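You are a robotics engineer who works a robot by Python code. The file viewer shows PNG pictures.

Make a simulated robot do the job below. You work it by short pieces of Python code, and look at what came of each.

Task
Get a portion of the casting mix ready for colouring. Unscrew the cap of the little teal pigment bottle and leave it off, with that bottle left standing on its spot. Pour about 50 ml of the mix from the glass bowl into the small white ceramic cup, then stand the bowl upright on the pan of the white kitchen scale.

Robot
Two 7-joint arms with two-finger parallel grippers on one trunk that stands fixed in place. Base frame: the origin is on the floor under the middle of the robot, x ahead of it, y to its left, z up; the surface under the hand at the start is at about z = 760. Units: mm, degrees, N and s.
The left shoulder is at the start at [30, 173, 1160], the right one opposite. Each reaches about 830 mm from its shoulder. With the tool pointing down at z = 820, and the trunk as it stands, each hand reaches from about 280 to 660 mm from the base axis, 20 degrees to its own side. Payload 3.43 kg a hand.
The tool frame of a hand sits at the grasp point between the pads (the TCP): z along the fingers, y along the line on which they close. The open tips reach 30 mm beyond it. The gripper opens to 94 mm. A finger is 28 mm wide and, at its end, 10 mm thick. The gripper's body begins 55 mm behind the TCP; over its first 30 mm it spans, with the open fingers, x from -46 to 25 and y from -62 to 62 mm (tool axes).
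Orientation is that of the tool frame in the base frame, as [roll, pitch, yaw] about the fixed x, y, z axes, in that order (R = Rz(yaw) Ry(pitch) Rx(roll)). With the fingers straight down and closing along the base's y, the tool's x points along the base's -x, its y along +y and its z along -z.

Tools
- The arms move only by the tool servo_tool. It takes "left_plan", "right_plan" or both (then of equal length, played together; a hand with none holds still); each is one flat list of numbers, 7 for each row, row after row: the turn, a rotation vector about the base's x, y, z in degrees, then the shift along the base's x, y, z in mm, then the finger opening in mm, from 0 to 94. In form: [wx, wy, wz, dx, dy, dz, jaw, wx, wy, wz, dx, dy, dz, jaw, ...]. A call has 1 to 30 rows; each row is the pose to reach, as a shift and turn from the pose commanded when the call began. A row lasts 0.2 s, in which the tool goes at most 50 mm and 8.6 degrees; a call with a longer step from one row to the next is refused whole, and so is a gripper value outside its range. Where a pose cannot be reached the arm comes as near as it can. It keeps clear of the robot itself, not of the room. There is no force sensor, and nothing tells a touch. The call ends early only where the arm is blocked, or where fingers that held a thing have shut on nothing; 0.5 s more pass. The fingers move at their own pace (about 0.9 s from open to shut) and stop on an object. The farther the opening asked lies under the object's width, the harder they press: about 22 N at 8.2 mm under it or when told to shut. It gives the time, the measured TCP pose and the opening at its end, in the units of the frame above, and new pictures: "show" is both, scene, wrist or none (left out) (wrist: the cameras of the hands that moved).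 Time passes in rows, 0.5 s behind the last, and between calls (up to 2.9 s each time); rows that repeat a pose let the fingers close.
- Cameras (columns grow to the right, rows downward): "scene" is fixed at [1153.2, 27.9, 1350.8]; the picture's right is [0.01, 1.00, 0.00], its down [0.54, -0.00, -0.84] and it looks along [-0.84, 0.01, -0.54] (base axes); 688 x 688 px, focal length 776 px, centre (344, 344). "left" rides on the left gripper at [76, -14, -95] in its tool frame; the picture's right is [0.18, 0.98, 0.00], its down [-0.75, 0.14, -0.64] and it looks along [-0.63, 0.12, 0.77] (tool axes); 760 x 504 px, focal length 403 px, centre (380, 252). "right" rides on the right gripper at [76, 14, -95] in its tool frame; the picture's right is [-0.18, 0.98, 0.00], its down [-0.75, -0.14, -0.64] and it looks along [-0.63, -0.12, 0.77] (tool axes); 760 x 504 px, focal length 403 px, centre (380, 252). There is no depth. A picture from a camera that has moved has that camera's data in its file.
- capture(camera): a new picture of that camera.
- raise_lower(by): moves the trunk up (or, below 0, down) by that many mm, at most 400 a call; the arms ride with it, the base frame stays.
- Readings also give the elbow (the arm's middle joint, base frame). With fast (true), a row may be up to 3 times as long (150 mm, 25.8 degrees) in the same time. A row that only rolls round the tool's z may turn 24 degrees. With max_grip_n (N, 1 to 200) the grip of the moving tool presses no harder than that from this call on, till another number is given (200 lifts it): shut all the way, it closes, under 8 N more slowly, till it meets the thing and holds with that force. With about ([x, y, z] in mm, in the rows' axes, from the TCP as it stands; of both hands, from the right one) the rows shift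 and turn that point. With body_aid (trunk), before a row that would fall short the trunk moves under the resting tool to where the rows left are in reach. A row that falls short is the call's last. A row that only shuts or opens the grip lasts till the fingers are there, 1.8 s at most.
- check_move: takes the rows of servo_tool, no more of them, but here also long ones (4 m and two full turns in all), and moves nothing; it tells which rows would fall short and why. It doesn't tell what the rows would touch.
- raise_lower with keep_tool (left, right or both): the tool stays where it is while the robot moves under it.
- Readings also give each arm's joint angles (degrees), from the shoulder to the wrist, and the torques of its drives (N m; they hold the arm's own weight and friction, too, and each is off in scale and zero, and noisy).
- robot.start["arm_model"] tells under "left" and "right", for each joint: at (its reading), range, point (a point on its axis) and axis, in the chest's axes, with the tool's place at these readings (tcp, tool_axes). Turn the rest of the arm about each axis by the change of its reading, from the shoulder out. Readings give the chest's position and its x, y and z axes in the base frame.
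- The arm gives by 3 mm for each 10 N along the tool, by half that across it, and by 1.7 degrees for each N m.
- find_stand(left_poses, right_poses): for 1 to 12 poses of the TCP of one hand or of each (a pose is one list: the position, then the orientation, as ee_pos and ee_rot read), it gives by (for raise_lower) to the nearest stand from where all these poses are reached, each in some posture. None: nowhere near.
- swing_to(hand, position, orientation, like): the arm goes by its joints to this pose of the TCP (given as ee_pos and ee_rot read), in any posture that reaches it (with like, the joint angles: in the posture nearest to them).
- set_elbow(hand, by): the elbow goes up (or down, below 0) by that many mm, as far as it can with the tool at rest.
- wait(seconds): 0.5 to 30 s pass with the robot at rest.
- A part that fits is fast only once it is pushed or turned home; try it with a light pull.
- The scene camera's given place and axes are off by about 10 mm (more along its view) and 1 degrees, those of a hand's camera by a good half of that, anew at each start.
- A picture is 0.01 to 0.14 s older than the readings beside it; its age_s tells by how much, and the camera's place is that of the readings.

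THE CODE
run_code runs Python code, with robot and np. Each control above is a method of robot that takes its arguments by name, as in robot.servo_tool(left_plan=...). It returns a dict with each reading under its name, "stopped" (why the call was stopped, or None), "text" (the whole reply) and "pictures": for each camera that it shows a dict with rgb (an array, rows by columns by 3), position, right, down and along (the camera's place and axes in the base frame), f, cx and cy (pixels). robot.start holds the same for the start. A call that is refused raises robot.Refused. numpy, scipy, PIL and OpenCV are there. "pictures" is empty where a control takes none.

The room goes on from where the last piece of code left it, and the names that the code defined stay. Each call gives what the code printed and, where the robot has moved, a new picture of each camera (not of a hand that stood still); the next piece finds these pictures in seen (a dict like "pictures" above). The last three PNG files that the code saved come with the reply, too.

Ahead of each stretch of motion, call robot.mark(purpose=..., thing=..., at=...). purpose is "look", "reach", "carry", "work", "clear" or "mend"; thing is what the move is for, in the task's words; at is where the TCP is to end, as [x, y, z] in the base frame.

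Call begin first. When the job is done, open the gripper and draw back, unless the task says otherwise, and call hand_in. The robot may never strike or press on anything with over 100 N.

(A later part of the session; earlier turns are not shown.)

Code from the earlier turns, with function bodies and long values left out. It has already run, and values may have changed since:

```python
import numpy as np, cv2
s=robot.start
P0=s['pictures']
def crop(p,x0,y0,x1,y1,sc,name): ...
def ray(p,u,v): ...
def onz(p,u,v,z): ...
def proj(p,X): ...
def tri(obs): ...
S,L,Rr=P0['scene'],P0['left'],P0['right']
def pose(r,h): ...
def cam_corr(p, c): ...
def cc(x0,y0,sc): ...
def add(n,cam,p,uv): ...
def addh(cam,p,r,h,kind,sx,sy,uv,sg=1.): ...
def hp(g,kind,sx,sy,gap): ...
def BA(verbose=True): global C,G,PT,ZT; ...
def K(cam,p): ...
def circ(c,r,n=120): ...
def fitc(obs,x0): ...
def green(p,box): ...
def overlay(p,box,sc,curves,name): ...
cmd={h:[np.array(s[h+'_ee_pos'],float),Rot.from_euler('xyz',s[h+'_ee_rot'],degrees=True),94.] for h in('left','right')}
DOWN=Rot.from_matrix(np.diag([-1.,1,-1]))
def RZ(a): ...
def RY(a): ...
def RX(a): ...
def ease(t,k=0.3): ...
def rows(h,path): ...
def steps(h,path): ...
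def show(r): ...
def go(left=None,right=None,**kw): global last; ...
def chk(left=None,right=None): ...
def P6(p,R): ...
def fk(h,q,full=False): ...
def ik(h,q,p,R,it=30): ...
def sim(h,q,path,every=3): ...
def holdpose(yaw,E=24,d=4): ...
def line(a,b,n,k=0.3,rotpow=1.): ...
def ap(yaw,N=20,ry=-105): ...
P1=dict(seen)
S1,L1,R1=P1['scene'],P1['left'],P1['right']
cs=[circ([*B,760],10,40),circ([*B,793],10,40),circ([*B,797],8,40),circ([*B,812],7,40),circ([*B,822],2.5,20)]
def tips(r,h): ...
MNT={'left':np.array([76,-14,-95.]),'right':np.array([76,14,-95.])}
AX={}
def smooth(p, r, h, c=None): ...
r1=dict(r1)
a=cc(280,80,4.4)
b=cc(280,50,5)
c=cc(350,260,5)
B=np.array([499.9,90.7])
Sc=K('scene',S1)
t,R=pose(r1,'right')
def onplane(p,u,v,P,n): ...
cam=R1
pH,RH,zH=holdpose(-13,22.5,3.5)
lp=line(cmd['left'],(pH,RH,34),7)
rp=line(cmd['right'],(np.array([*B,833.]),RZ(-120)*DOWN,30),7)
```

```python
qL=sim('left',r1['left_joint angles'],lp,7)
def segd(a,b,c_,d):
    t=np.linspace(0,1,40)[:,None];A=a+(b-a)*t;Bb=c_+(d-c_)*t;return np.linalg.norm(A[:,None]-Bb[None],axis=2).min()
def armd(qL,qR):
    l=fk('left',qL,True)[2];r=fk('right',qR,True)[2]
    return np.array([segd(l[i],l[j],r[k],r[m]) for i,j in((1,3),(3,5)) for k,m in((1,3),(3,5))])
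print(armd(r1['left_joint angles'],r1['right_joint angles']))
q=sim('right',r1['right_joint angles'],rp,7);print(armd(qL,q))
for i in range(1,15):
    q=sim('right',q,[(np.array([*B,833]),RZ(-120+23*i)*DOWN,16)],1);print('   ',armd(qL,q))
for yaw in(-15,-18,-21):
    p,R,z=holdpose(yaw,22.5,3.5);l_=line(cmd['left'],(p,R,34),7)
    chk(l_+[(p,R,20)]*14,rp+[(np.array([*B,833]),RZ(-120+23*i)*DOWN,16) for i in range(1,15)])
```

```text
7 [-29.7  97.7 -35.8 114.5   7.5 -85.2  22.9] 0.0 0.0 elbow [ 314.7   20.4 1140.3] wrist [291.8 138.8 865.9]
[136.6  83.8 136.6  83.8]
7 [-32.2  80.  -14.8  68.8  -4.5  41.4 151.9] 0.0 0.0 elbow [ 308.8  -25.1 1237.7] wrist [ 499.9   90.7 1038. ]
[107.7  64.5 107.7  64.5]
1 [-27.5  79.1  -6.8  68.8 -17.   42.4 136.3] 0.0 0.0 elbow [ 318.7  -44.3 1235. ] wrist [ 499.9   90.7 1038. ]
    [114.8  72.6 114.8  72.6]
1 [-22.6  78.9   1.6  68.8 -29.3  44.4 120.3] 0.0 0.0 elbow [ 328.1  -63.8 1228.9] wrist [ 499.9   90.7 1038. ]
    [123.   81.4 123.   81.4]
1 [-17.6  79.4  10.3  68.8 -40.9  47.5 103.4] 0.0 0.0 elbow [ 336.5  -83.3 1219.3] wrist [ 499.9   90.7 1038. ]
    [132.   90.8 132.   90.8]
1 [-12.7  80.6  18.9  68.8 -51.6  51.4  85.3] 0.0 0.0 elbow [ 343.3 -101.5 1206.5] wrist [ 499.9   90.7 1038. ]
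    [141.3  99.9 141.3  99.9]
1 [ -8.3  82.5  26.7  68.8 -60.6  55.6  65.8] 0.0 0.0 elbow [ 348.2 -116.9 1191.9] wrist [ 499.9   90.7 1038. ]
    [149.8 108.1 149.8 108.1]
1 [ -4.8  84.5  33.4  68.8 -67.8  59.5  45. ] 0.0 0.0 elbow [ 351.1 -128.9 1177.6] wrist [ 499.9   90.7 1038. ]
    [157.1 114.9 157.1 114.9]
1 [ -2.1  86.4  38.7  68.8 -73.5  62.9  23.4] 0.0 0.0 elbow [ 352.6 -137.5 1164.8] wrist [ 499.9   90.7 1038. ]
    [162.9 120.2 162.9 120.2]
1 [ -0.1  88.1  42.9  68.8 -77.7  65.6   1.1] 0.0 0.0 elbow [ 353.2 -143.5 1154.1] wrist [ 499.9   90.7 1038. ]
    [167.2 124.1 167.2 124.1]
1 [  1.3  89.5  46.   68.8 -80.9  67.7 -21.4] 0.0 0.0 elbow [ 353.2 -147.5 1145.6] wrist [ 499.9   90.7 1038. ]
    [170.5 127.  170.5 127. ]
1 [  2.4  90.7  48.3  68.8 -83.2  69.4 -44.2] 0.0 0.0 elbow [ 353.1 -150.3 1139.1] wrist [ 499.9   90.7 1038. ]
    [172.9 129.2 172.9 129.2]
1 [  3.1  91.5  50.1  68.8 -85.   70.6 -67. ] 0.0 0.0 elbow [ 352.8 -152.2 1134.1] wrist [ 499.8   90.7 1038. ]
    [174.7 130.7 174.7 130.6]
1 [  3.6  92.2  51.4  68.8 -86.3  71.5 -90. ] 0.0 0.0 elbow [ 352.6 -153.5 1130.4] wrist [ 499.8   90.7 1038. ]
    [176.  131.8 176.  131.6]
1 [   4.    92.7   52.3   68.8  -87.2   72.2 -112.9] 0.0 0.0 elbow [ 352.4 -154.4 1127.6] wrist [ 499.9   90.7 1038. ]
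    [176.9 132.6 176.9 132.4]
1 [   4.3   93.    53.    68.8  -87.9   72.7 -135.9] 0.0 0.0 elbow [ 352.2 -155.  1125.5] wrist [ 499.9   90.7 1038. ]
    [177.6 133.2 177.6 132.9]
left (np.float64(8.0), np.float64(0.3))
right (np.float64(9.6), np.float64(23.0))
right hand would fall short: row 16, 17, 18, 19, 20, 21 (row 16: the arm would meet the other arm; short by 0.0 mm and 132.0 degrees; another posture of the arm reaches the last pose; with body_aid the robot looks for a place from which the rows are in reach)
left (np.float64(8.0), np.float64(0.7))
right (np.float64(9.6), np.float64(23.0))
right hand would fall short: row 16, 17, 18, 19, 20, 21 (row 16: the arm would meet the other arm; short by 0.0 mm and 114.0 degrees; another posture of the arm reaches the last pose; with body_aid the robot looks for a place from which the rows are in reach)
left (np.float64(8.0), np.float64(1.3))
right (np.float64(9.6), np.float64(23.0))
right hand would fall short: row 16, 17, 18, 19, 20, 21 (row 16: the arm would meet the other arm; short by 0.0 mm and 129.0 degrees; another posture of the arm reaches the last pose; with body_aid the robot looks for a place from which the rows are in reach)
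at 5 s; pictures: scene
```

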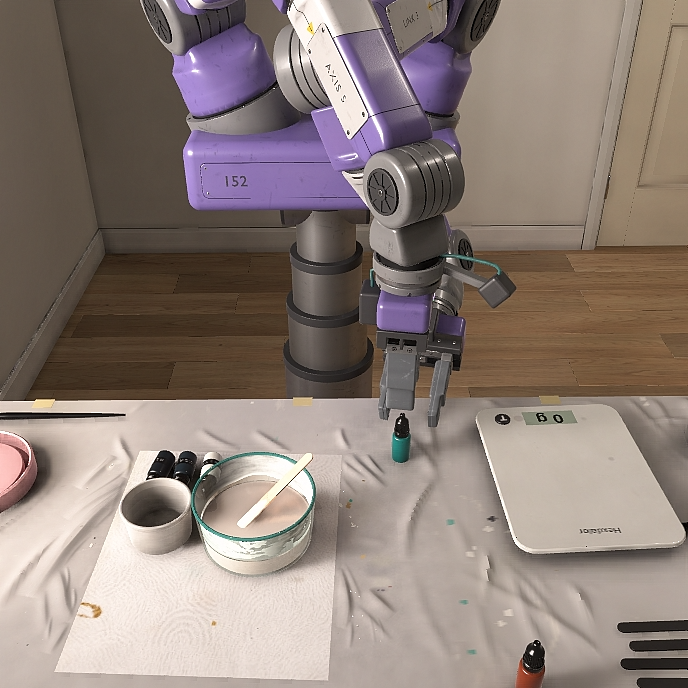

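```python
p,R,z=holdpose(-15,22.5,3.5);l_=line(cmd['left'],(p,R,34),7)
for zz in(833,836,845,880):
  for y0 in(-120,-100):
    rp=line(cmd['right'],(np.array([*B,zz]),RZ(y0)*DOWN,30),7);print(zz,y0)
    print(robot.check_move(left_plan=rows('left',l_+[(p,R,20)]*14),right_plan=rows('right',rp+[(np.array([*B,zz]),RZ(y0+23*i)*DOWN,16) for i in range(1,15)]))['text'][:170])
crop(S1,130,0,520,300,3,'a.png')
```

```text
833 -120
right hand would fall short: row 16, 17, 18, 19, 20, 21 (row 16: the arm would meet the other arm; short by 0.0 mm and 132.0 degrees; another posture of the arm reaches t
833 -100
right hand would fall short: row 15, 16, 17, 18, 19, 20, 21 (row 15: the arm would meet the other arm; short by 0.0 mm and 134.0 degrees; another posture of the arm reach
836 -120
right hand would fall short: row 16, 17, 18, 19, 20, 21 (row 16: the arm would meet the other arm; short by 0.0 mm and 132.0 degrees; another posture of the arm reaches t
836 -100
right hand would fall short: row 15, 16, 17, 18, 19, 20 (row 15: the arm would meet the other arm; short by 0.0 mm and 118.0 degrees; another posture of the arm reaches t
845 -120
right hand would fall short: row 16, 17, 18, 19, 20, 21 (row 16: the arm would meet the other arm; short by 0.0 mm and 126.0 degrees; another posture of the arm reaches t
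845 -100
right hand would fall short: row 15, 16, 17, 18, 19, 20, 21 (row 15: the arm would meet the other arm; short by 0.0 mm and 129.0 degrees; another posture of the arm reach
880 -120
right hand would fall short: row 16, 17, 18, 19, 20, 21 (row 16: the arm would meet the other arm; short by 0.0 mm and 126.0 degrees; another posture of the arm reaches t
880 -100
right hand would fall short: row 15, 16, 17, 18, 19, 20, 21 (row 15: the arm would meet the other arm; short by 0.0 mm and 129.0 degrees; another posture of the arm reach
at 5 s; pictures: scene, a.png
```

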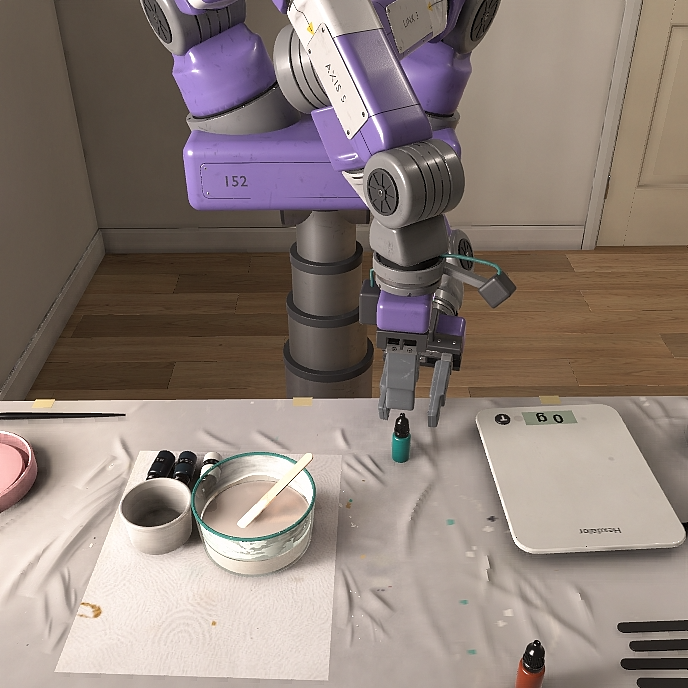

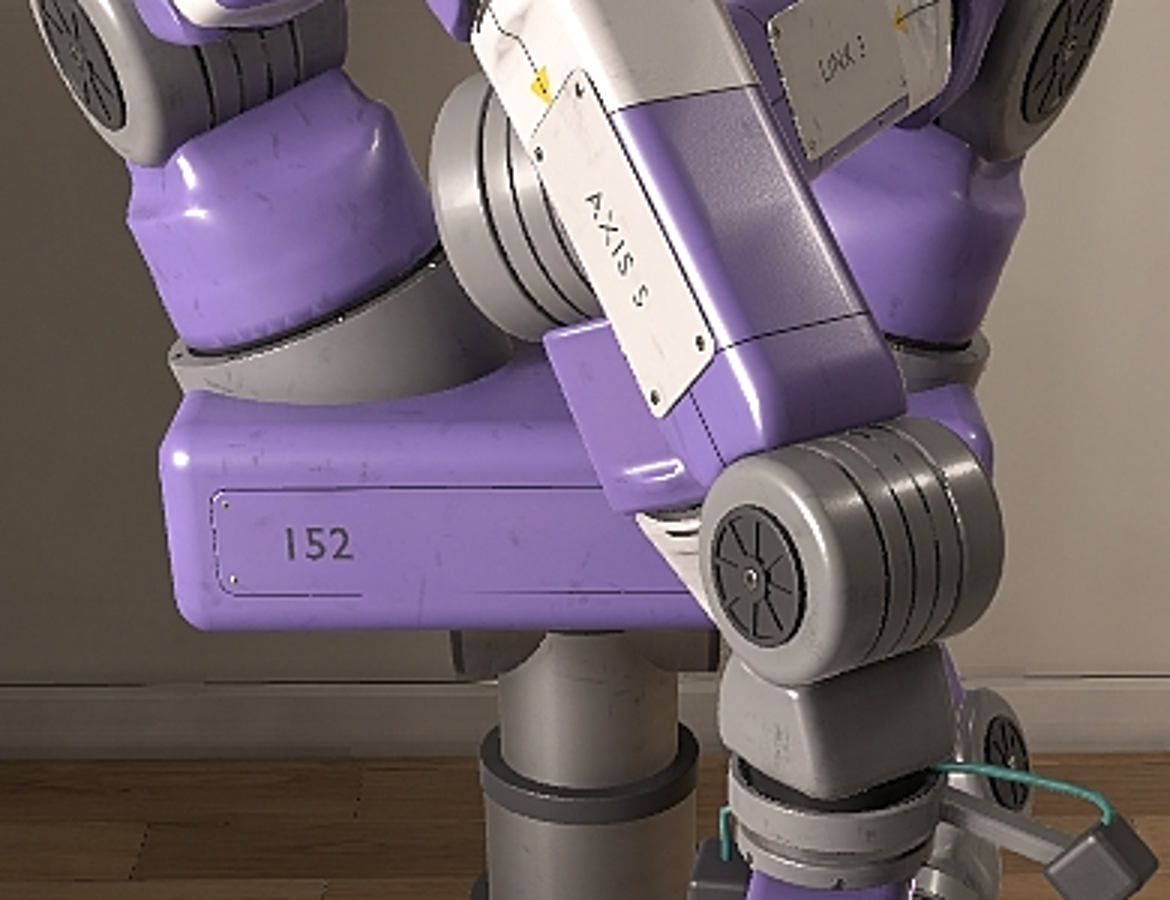

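```python
def rows(h,path):
    p0,R0,_=cmd[h];out=[];prev=np.zeros(3)
    for p,R,j in path:
        w=np.degrees((R*R0.inv()).as_rotvec());n=np.linalg.norm(w)
        if n>1e-6: w=min([w*(n+360*k)/n for k in(-2,-1,0,1)],key=lambda v:np.linalg.norm(v-prev))
        prev=w;out+=list(w)+list(np.array(p)-p0)+[j]
    return [float(x) for x in out]
pH,RH,zH=holdpose(-15,22.5,3.5);lp=line(cmd['left'],(pH,RH,34),7)
for y0 in(-120,-110,-100):
    zz=833;rp=line(cmd['right'],(np.array([*B,zz]),RZ(y0)*DOWN,30),7)
    print(robot.check_move(left_plan=rows('left',lp+[(pH,RH,20)]*14),right_plan=rows('right',rp+[(np.array([*B,zz]),RZ(y0+24*i)*DOWN,16) for i in range(1,15)]))['text'][:170])
```

```text
every row is in reach
every row is in reach
every row is in reach
at 5 s; pictures: scene
```

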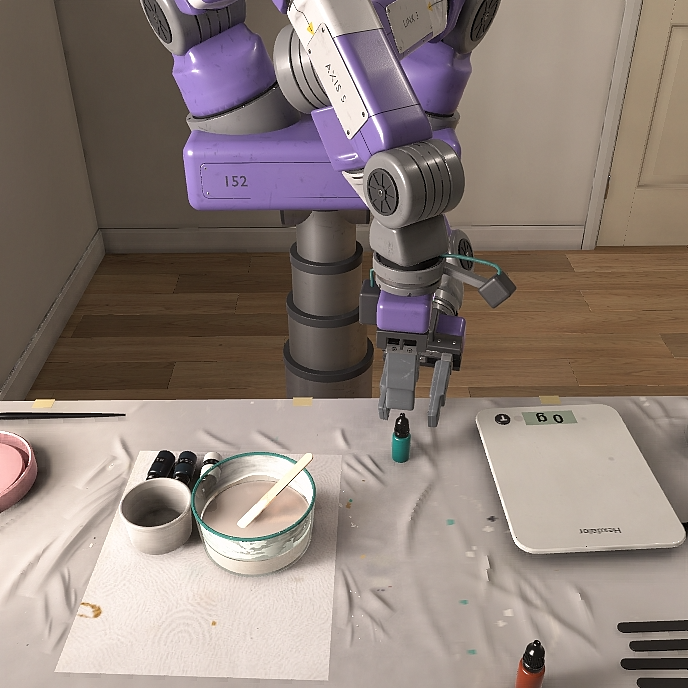

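```python
robot.mark(purpose='reach',thing='teal pigment bottle',at=[float(x) for x in pH])
pH=pH+[0,0,0.4]
lp=line(cmd['left'],(pH,RH,30),7)+[(pH,RH,30),(pH,RH,22),(pH,RH,14),(pH,RH,0),(pH,RH,0)]
rp=line(cmd['right'],(np.array([*B,856.]),RZ(-105)*DOWN,23),12)
r2=go(lp,rp)
```

```text
t 7.2 stopped None chest [0.0, 1.6, 1160.1]
left [476.2, 97.1, 787.6] [-180.0, 67.6, 165.3] 19.5 q [-28.8, 97.9, -36.9, 114.4, 5.1, -86.4, 23.1] tq [-3.64, -13.68, -2.59, 0.08, 0.37, -1.52, 0.12] cmd [476.5  97.  787.8]
right [501.1, 91.0, 856.7] [-179.9, 0.1, 75.0] 23.4 q [-29.9, 76.3, -9.4, 70.1, -12.5, 43.8, 141.6] tq [-8.26, -12.71, 0.87, -6.68, -0.06, 0.05, 0.04] cmd [499.9  90.7 856. ]
at 7 s; pictures: scene, right, left
```

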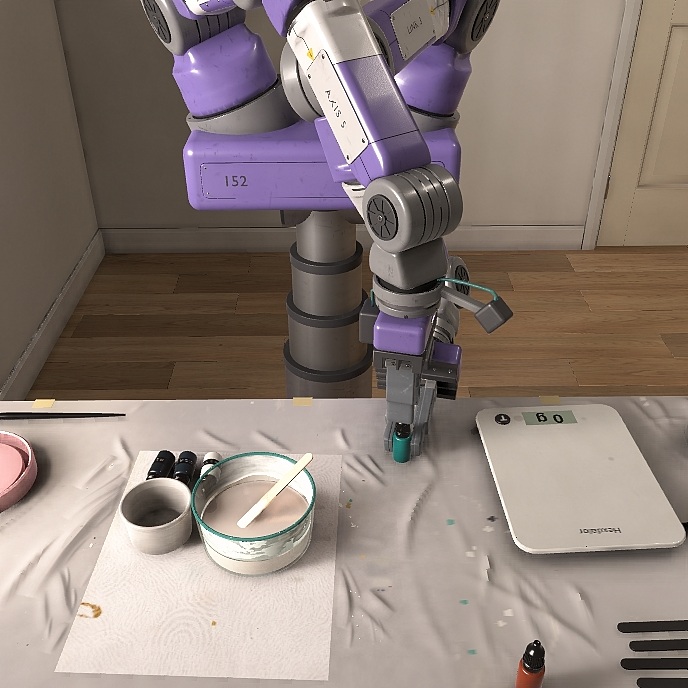

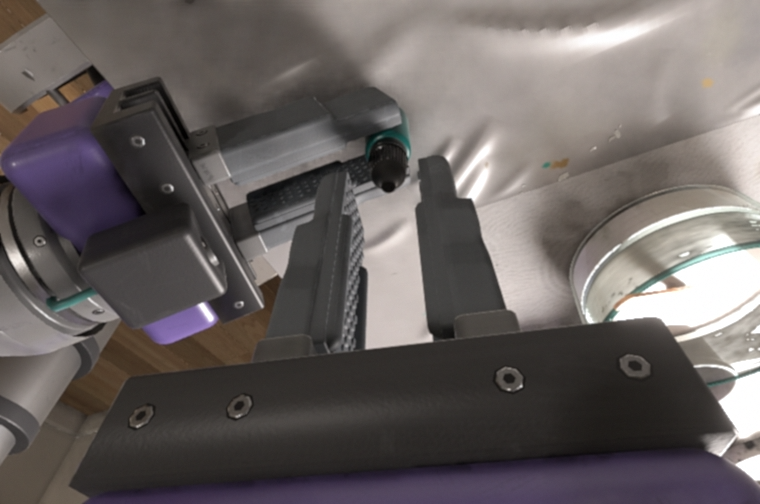

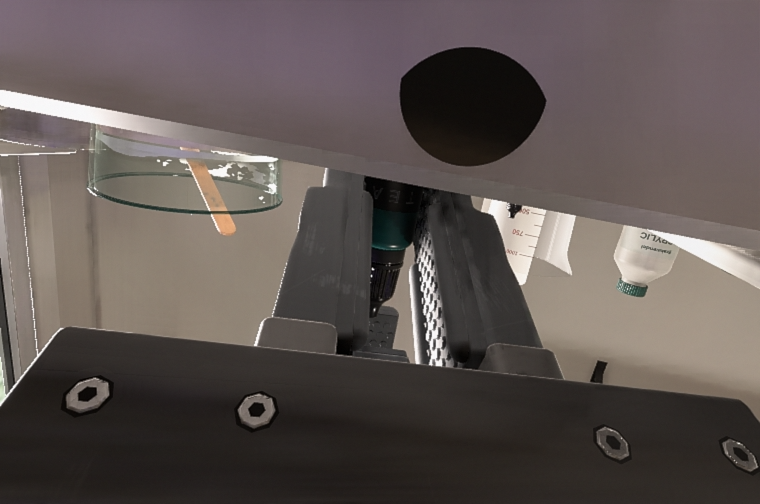

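```python
P2=dict(seen);S2,L2,R2=P2['scene'],P2['left'],P2['right']
r2=dict(r2);smooth(L2,r2,'left',cmd['left'][0]);smooth(R2,r2,'right',cmd['right'][0])
cs=[circ([*B,760.4],10,40),circ([*B,793],10,40),circ([*B,801],8.4,40),circ([*B,812],7,40),circ([*B,822.1],2.5,20),np.r_[tips(r2,'left'),tips(r2,'right')]]
overlay(K('left',L2),(280,120,500,370),4.4,cs,'a.png');overlay(K('right',R2),(280,80,490,290),5,cs,'b.png');overlay(K('scene',S2),(360,380,450,480),10,cs,'c.png')
```

```text
left [array([476.2,  97.1, 787.6]), array([476.3,  98. , 787.1]), array([476.5,  97. , 787.8])]
right [array([501.1,  91. , 856.7]), array([501.5,  91.3, 858.1]), array([499.9,  90.7, 856. ])]
at 7 s; pictures: a.png, b.png, c.png
```

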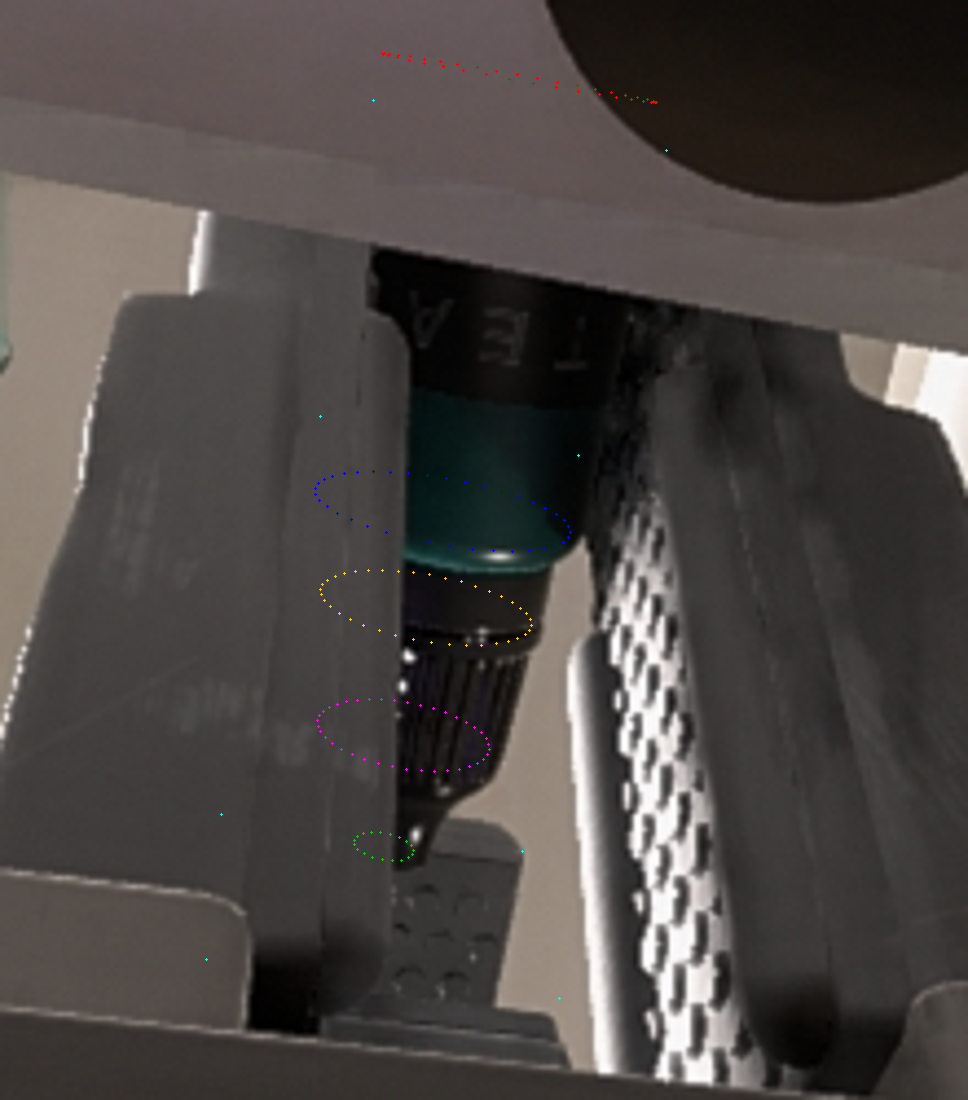

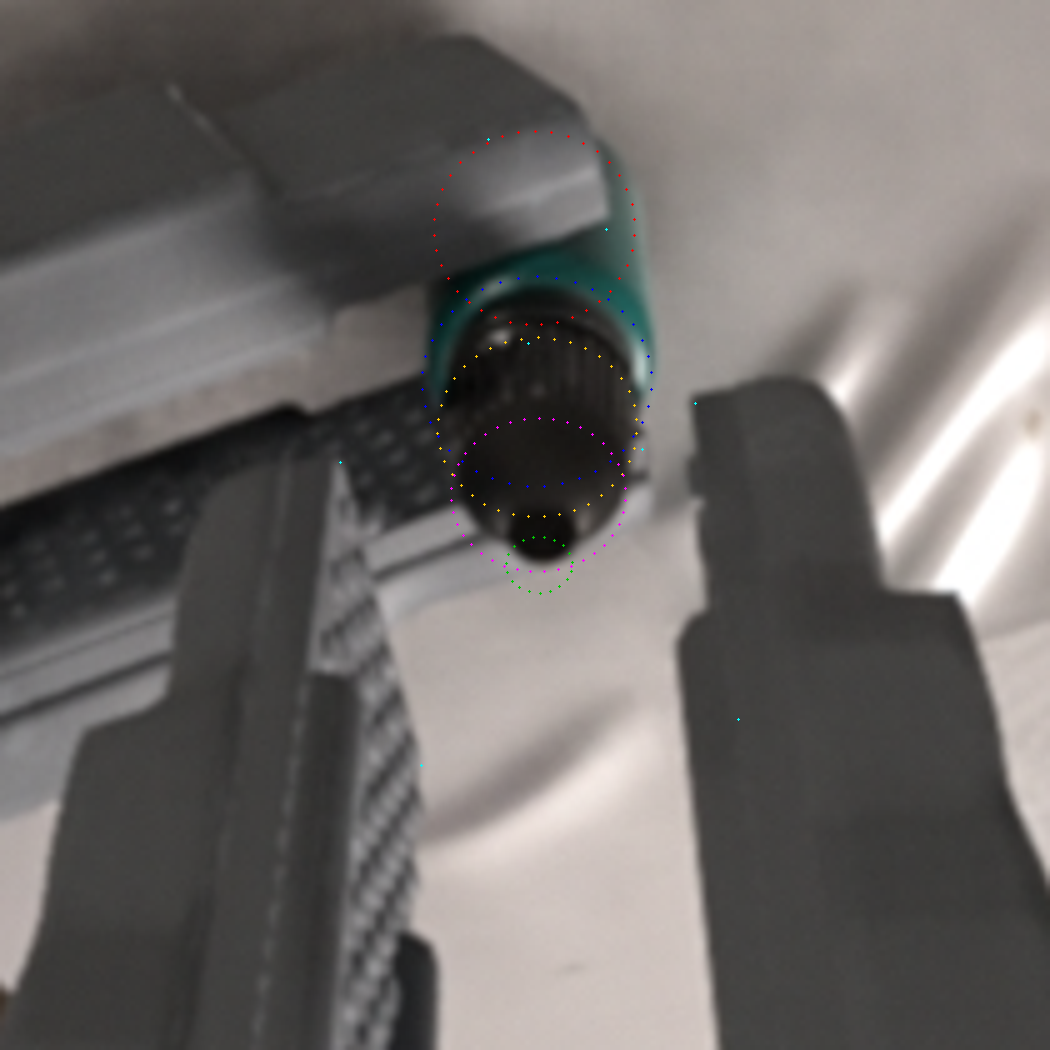

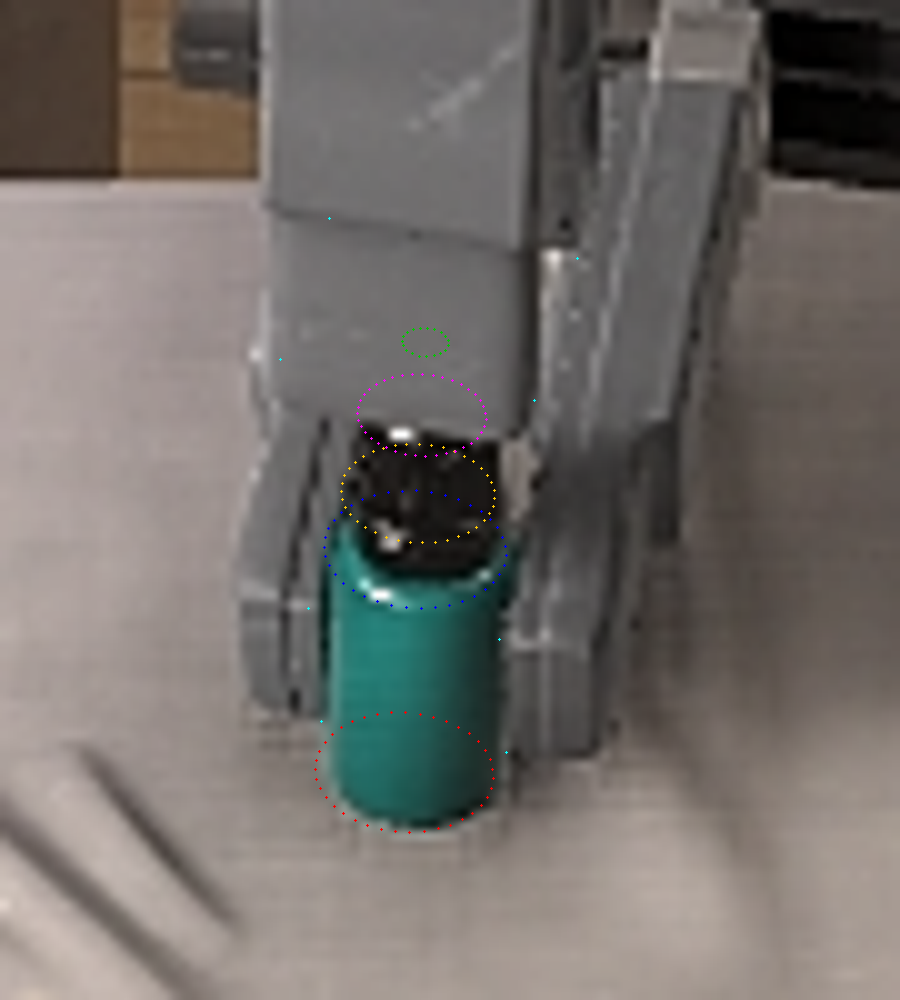

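```python
pC=np.array([499.4,91.5,832.5]);RC=RZ(-105)*DOWN
robot.mark(purpose='reach',thing='cap of the teal pigment bottle',at=[float(x) for x in pC])
r3=go(right=line(cmd['right'],(pC,RC,23),5)+[(pC,RC,23),(pC,RC,0)])
```

```text
t 9.7 stopped None chest [-0.4, -0.8, 1158.6]
left [476.1, 97.1, 787.6] [-180.0, 67.6, 165.3] 19.5 q [-28.9, 97.8, -36.9, 114.6, 5.1, -86.5, 23.1] tq [-3.57, -13.96, -2.48, 0.12, 0.4, -1.58, 0.13] cmd [476.5  97.  787.8]
right [500.6, 90.1, 832.9] [-179.8, 0.1, 75.0] 14.3 q [-25.5, 79.1, -3.1, 68.3, -22.2, 43.6, 147.2] tq [-8.99, -12.7, 2.49, -5.46, -0.07, 0.0, 0.03] cmd [499.4  91.5 832.5]
at 10 s; pictures: scene, right
```

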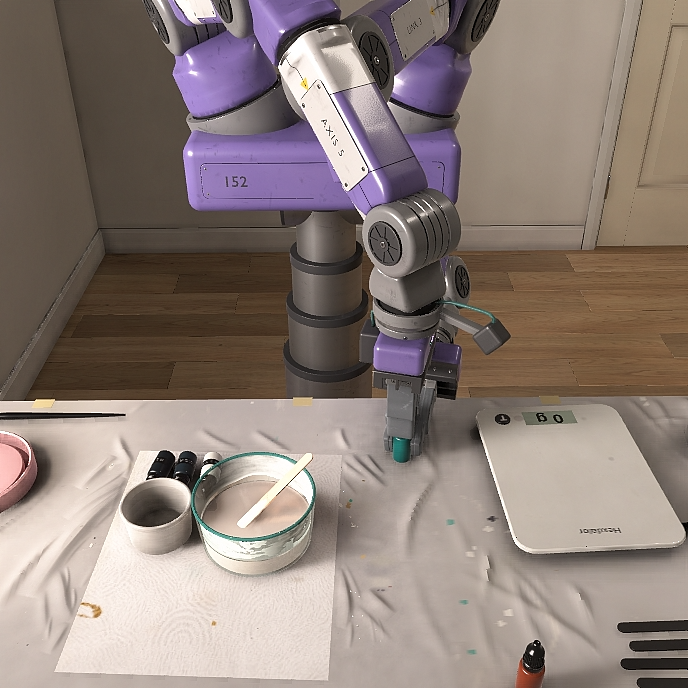

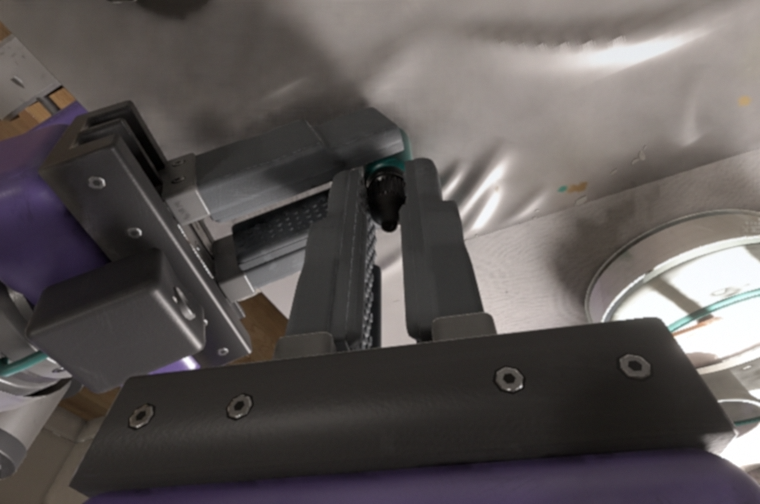

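```python
R3=seen['right'];r3=dict(r3);smooth(R3,r3,'right',cmd['right'][0])
rc=robot.capture(camera='left');L3=rc['pictures']['left']
t,R=pose(r3,'right')
cs=[circ([*t[:2],801],8.4,40),circ([*t[:2],812],7,40),circ([*t[:2],822.1],2.5,20),tips(r3,'right')]
overlay(K('right',R3),(320,130,460,270),7,cs,'b.png');overlay(K('left',L3),(300,200,460,360),6,cs,'a.png')
tp=[(pC+[0,0,2.5*ease(i/19,0.25)],RZ(-105+335*ease(i/19,0.25))*DOWN,0) for i in range(1,20)]
chk(right=tp)
```

```text
right [array([500.6,  90.1, 832.9]), array([500.2,  90.6, 833.9]), array([499.4,  91.5, 832.5])]
right (np.float64(0.2), np.float64(23.5))
every row is in reach
at 10 s; pictures: scene, b.png, a.png
```

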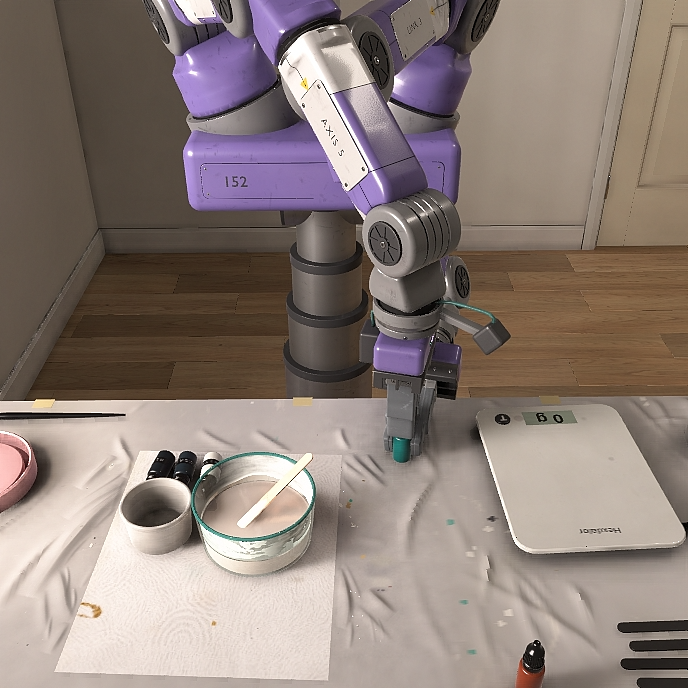

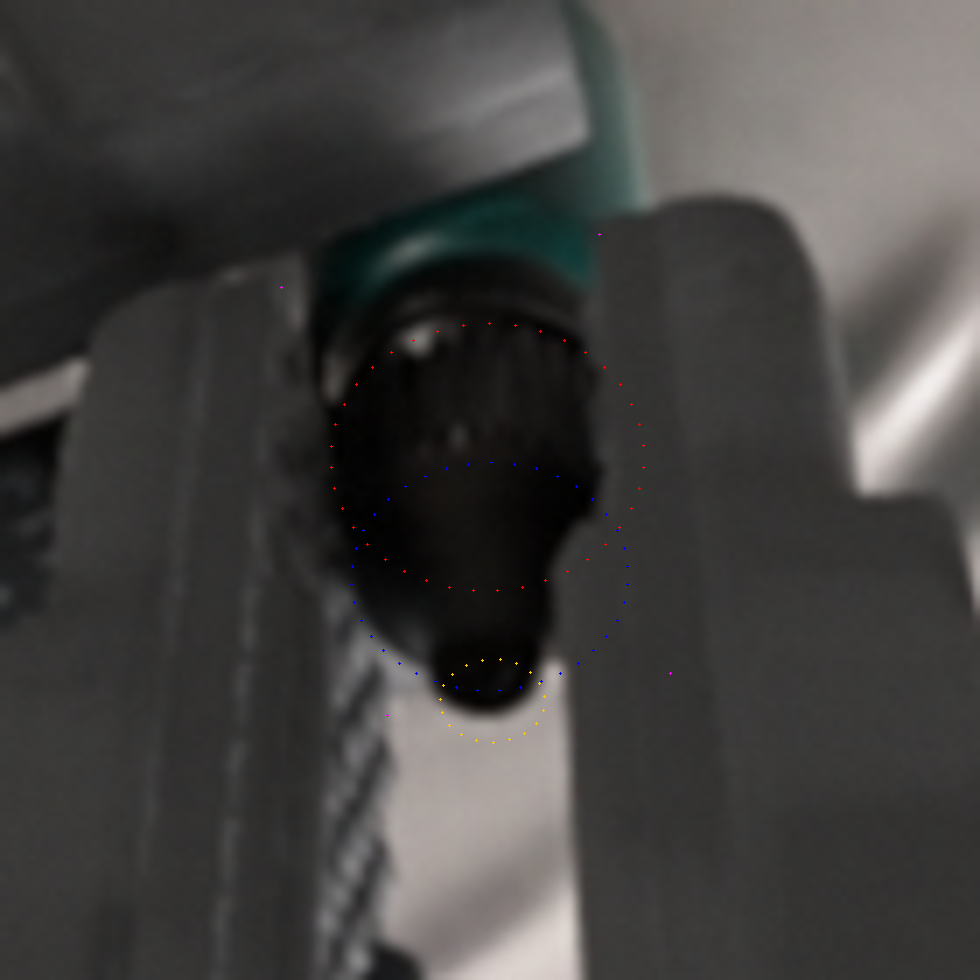

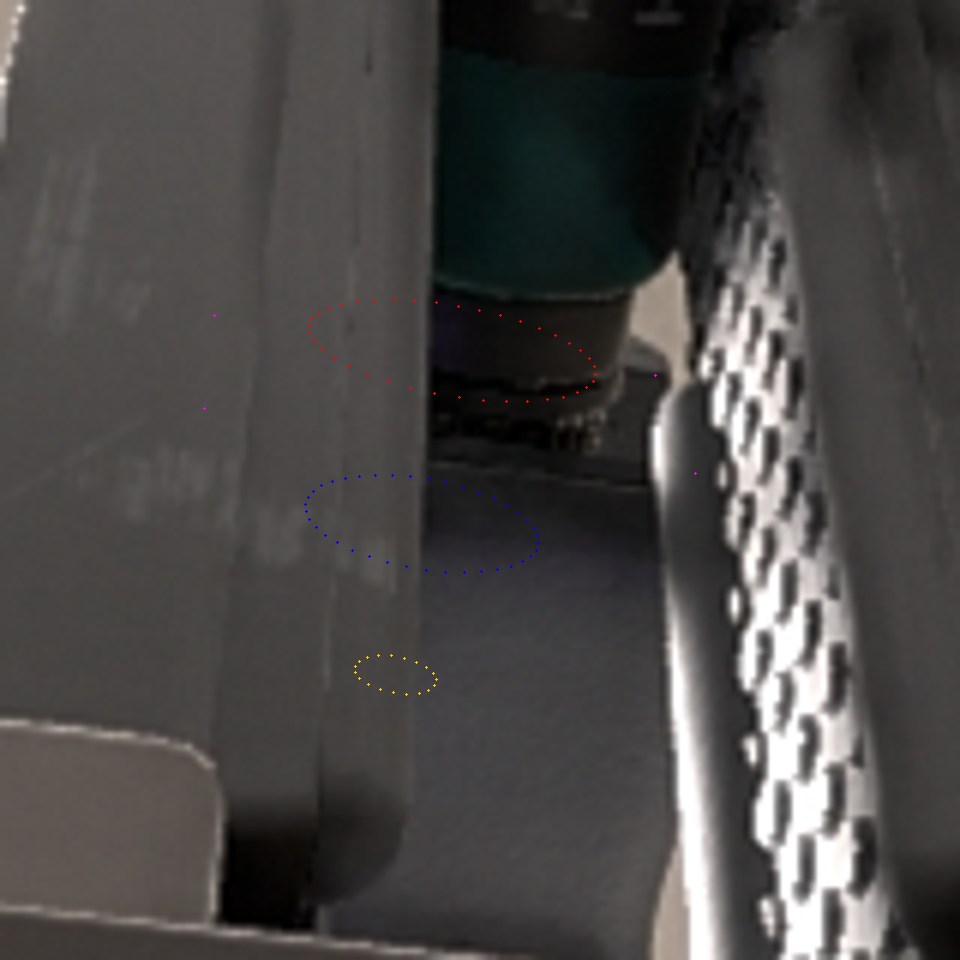

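```python
robot.mark(purpose='work',thing='unscrew the cap of the teal pigment bottle',at=[float(x) for x in pC+[0,0,2.5]])
tp=[(pC+[0,0,2.5*ease(i/20,0.25)],RZ(-105+330*ease(i/20,0.25))*DOWN,0) for i in range(1,21)]
try: r4=go(right=tp)
except robot.Refused as e:
    print(e)
    r4=go(right=[(pC,R,0) for _,R,_ in tp])
L4=robot.capture(camera='left')['pictures']['left'];crop(L4,300,170,480,360,5.5,'a.png')
```

```text
t 14.1 stopped None chest [0.3, 0.2, 1161.4]
left [476.2, 97.1, 787.8] [-180.0, 67.7, 165.3] 19.5 q [-28.7, 98.1, -36.8, 114.2, 5.2, -86.5, 23.0] tq [-3.36, -13.47, -2.54, 0.27, 0.29, -1.1, 0.12] cmd [476.5  97.  787.8]
right [499.1, 91.8, 834.8] [-179.9, -0.1, 45.0] 14.2 q [-1.3, 87.3, 40.6, 68.7, -75.5, 64.0, -160.2] tq [-8.62, -12.22, 8.01, -2.54, -0.14, -0.03, -0.06] cmd [499.4  91.5 835. ]
at 14 s; pictures: scene, right, a.png
```

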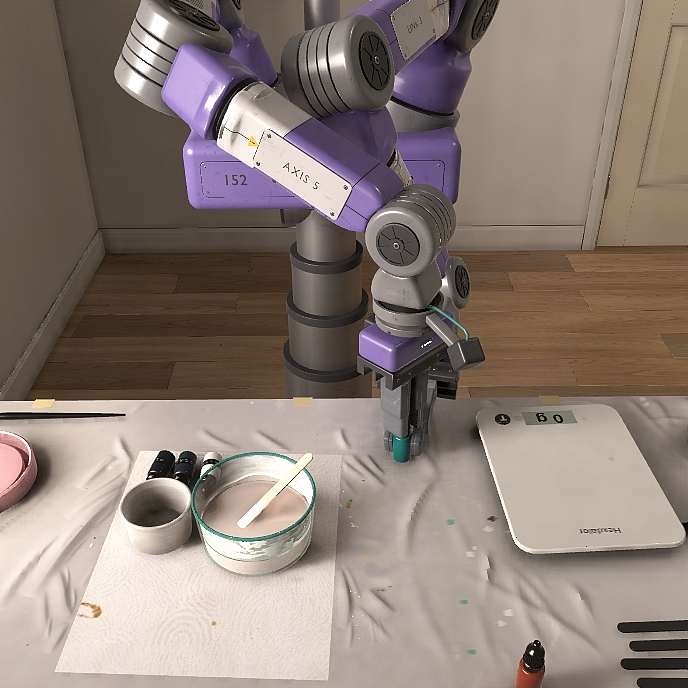

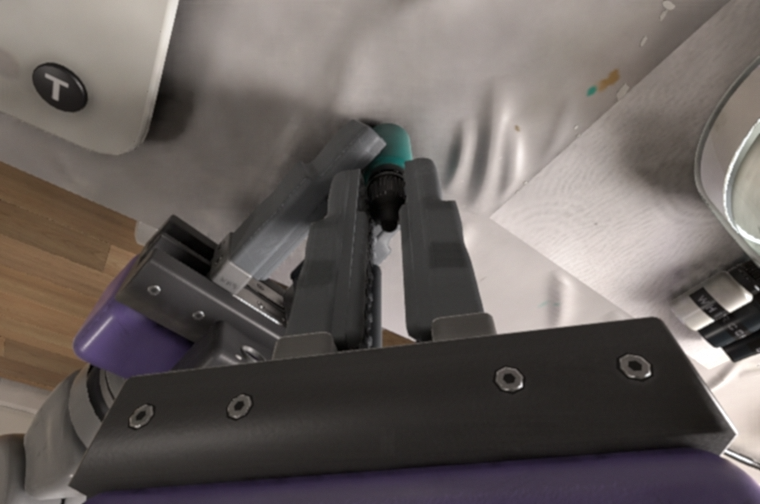

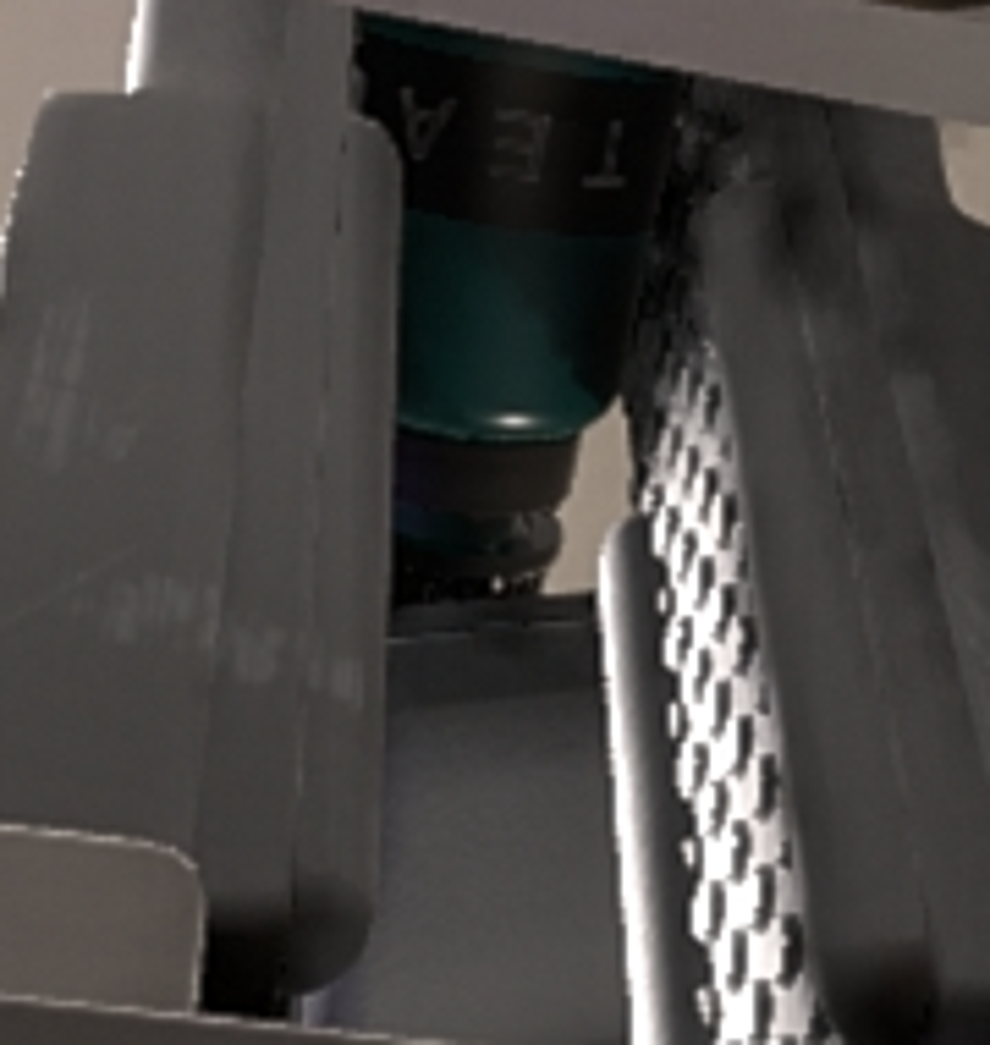

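```python
p,R,_=cmd['right']
r5=go(right=[(p+[0,0,2],R,0),(p+[0,0,4],R,0)])
L5=robot.capture(camera='left')['pictures']['left'];crop(L5,300,170,480,360,5.5,'a.png')
```

```text
t 14.7 stopped None chest [0.3, 0.2, 1161.4]
left [476.2, 96.8, 787.8] [-179.9, 68.2, 165.3] 19.5 q [-28.8, 98.1, -36.8, 114.3, 5.3, -87.0, 23.0] tq [-2.54, -11.7, -1.89, 0.98, 0.04, 0.49, 0.2] cmd [476.5  97.  787.8]
right [499.4, 90.5, 837.2] [-180.0, -0.2, 44.9] 14.2 q [-1.3, 86.9, 40.6, 69.0, -75.3, 64.1, -159.9] tq [-10.46, -14.04, 10.44, -2.75, 0.05, 0.33, -0.09] cmd [499.4  91.5 839. ]
at 15 s; pictures: scene, a.png
```

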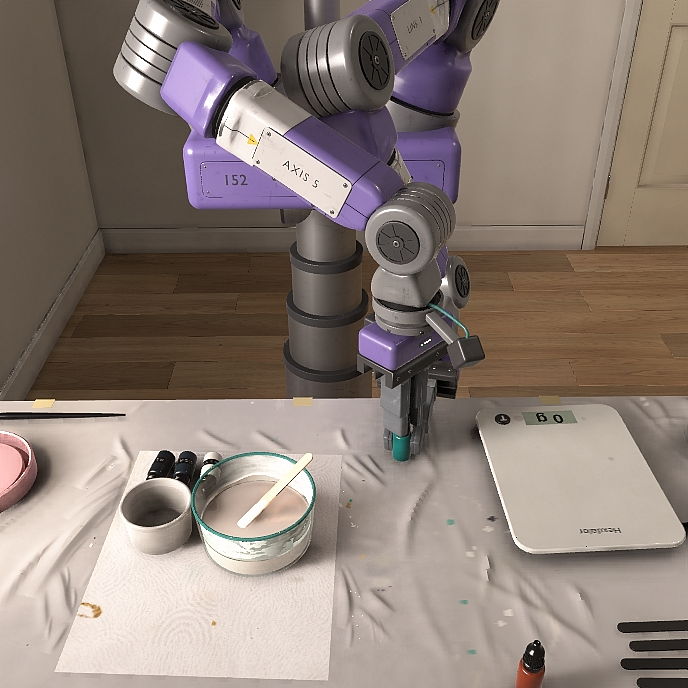

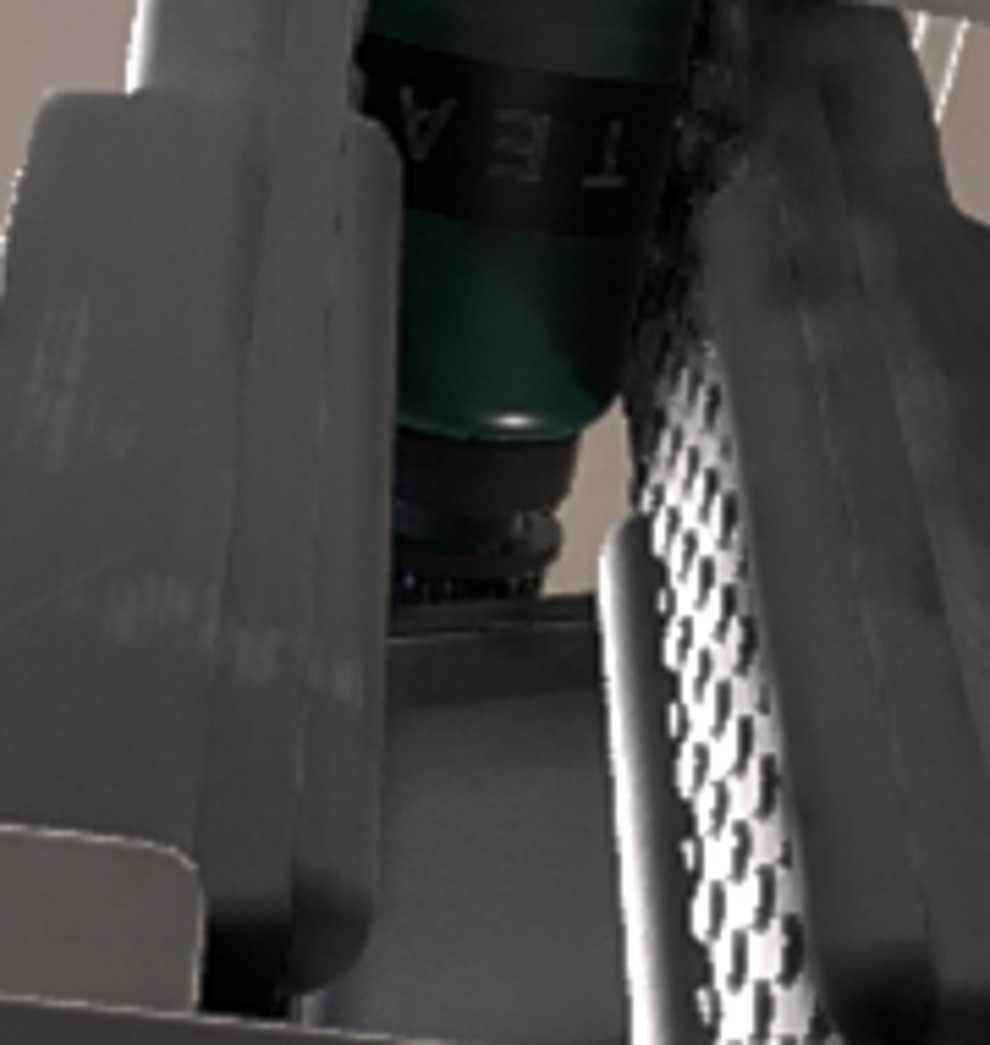

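```python
p2=pC+[0,0,2.2];R=cmd['right'][1]
bp=[(p2,R,0),(p2,R,22)]+[(p2,RZ(225-320*ease(i/18,0.22))*DOWN,22) for i in range(1,19)]
bp+=[(p2,bp[-1][1],22),(p2,bp[-1][1],0)]
print(steps('right',bp));t_=robot.check_move(right_plan=rows('right',bp))['text'];print(t_)
if 'every row' in t_:
    robot.mark(purpose='work',thing='unscrew the cap of the teal pigment bottle',at=[float(x) for x in p2])
    r6=go(right=bp)
    L6=robot.capture(camera='left')['pictures']['left'];crop(L6,300,170,480,360,5.5,'a.png')
```

```text
(np.float64(4.3), np.float64(22.8))
every row is in reach
t 20.2 stopped None chest [-0.4, 0.5, 1160.5]
left [476.4, 97.1, 786.6] [-179.9, 67.6, 165.3] 19.5 q [-28.8, 98.0, -36.8, 114.3, 5.1, -86.5, 23.0] tq [-3.29, -14.06, -2.68, 0.49, 0.48, -1.52, 0.13] cmd [476.5  97.  787.8]
right [499.4, 90.3, 834.8] [179.9, 0.0, 84.9] 14.2 q [-23.9, 78.8, -0.1, 68.6, -26.7, 44.1, 140.2] tq [-8.42, -12.65, 2.75, -5.14, -0.07, 0.16, -0.03] cmd [499.4  91.5 834.7]
at 20 s; pictures: scene, right, a.png
```

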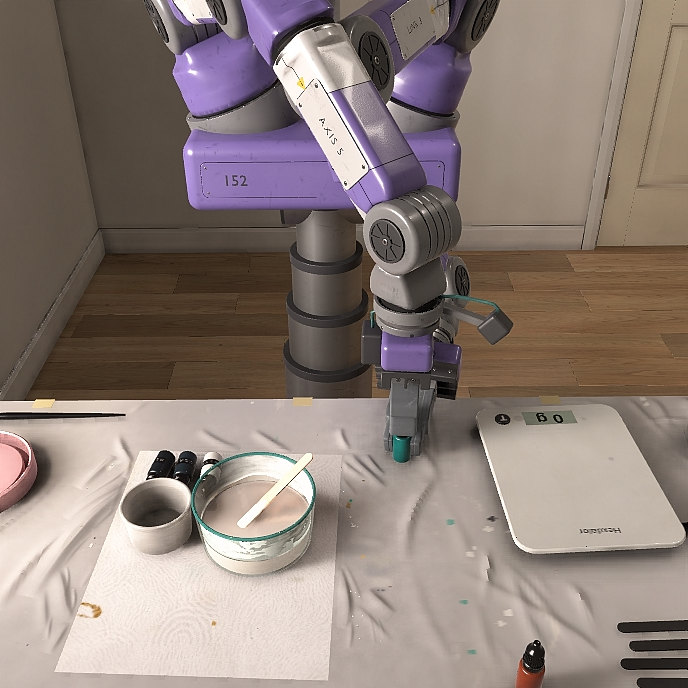

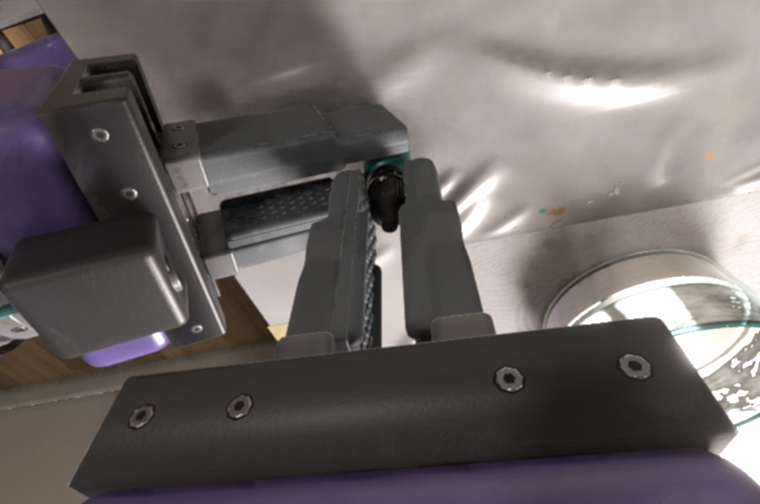

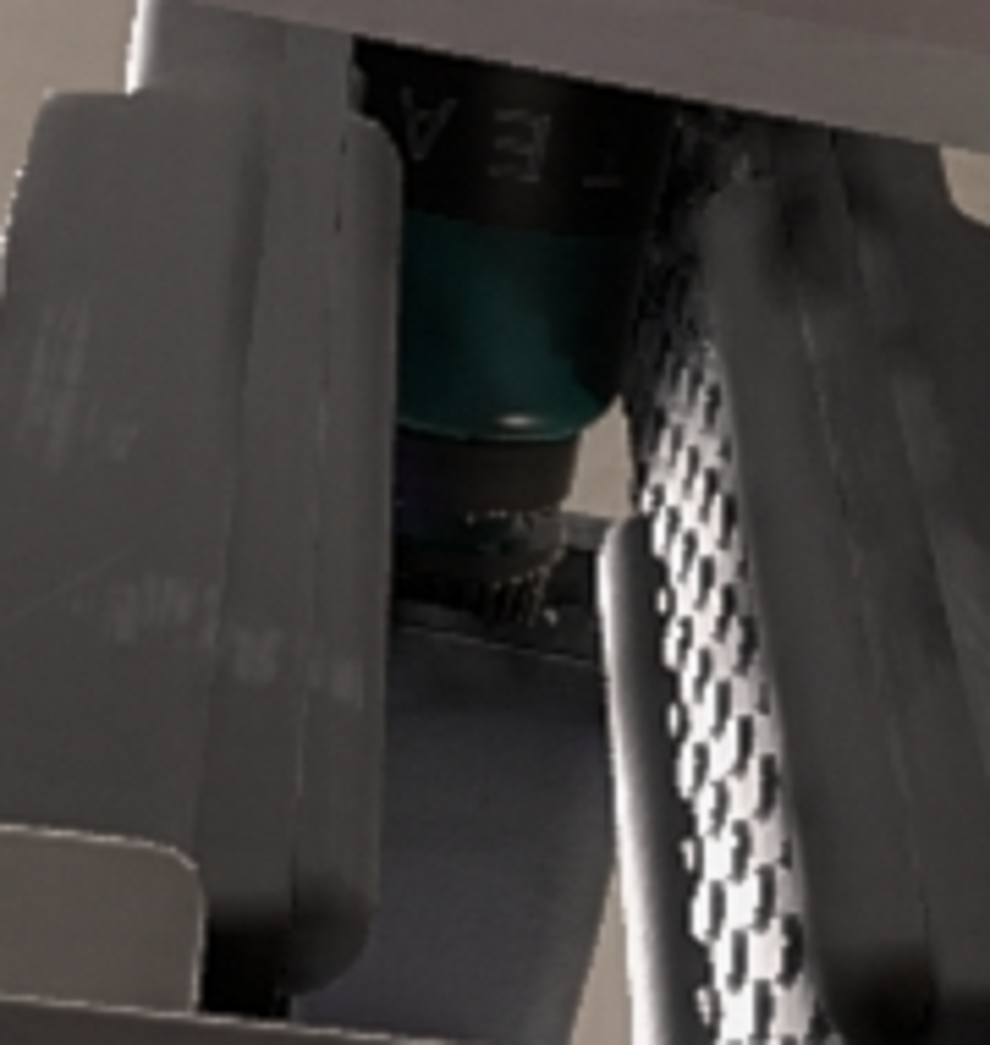

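```python
robot.mark(purpose='work',thing='unscrew the cap of the teal pigment bottle',at=[float(x) for x in p2+[0,0,5.5]])
tp=[(p2+[0,0,2.5*ease(i/18,0.22)],RZ(-95+320*ease(i/18,0.22))*DOWN,0) for i in range(1,19)]
tp+=[(p2+[0,0,5.5],tp[-1][1],0)]
r7=go(right=tp)
L7=robot.capture(camera='left')['pictures']['left'];crop(L7,300,170,480,360,5.5,'a.png')
```

```text
t 24.3 stopped None chest [0.3, -0.3, 1160.5]
left [476.7, 97.1, 786.7] [-179.9, 67.6, 165.3] 19.5 q [-28.9, 97.8, -36.9, 114.5, 5.0, -86.4, 23.1] tq [-3.16, -13.68, -2.25, 0.03, 0.47, -1.53, 0.12] cmd [476.5  97.  787.8]
right [499.2, 91.5, 841.7] [179.8, -0.1, 45.0] 14.2 q [-1.2, 86.5, 41.3, 69.3, -75.5, 64.9, -159.8] tq [-8.89, -12.12, 7.93, -1.88, -0.05, 0.11, 0.04] cmd [499.4  91.5 840.2]
at 24 s; pictures: scene, right, a.png
```

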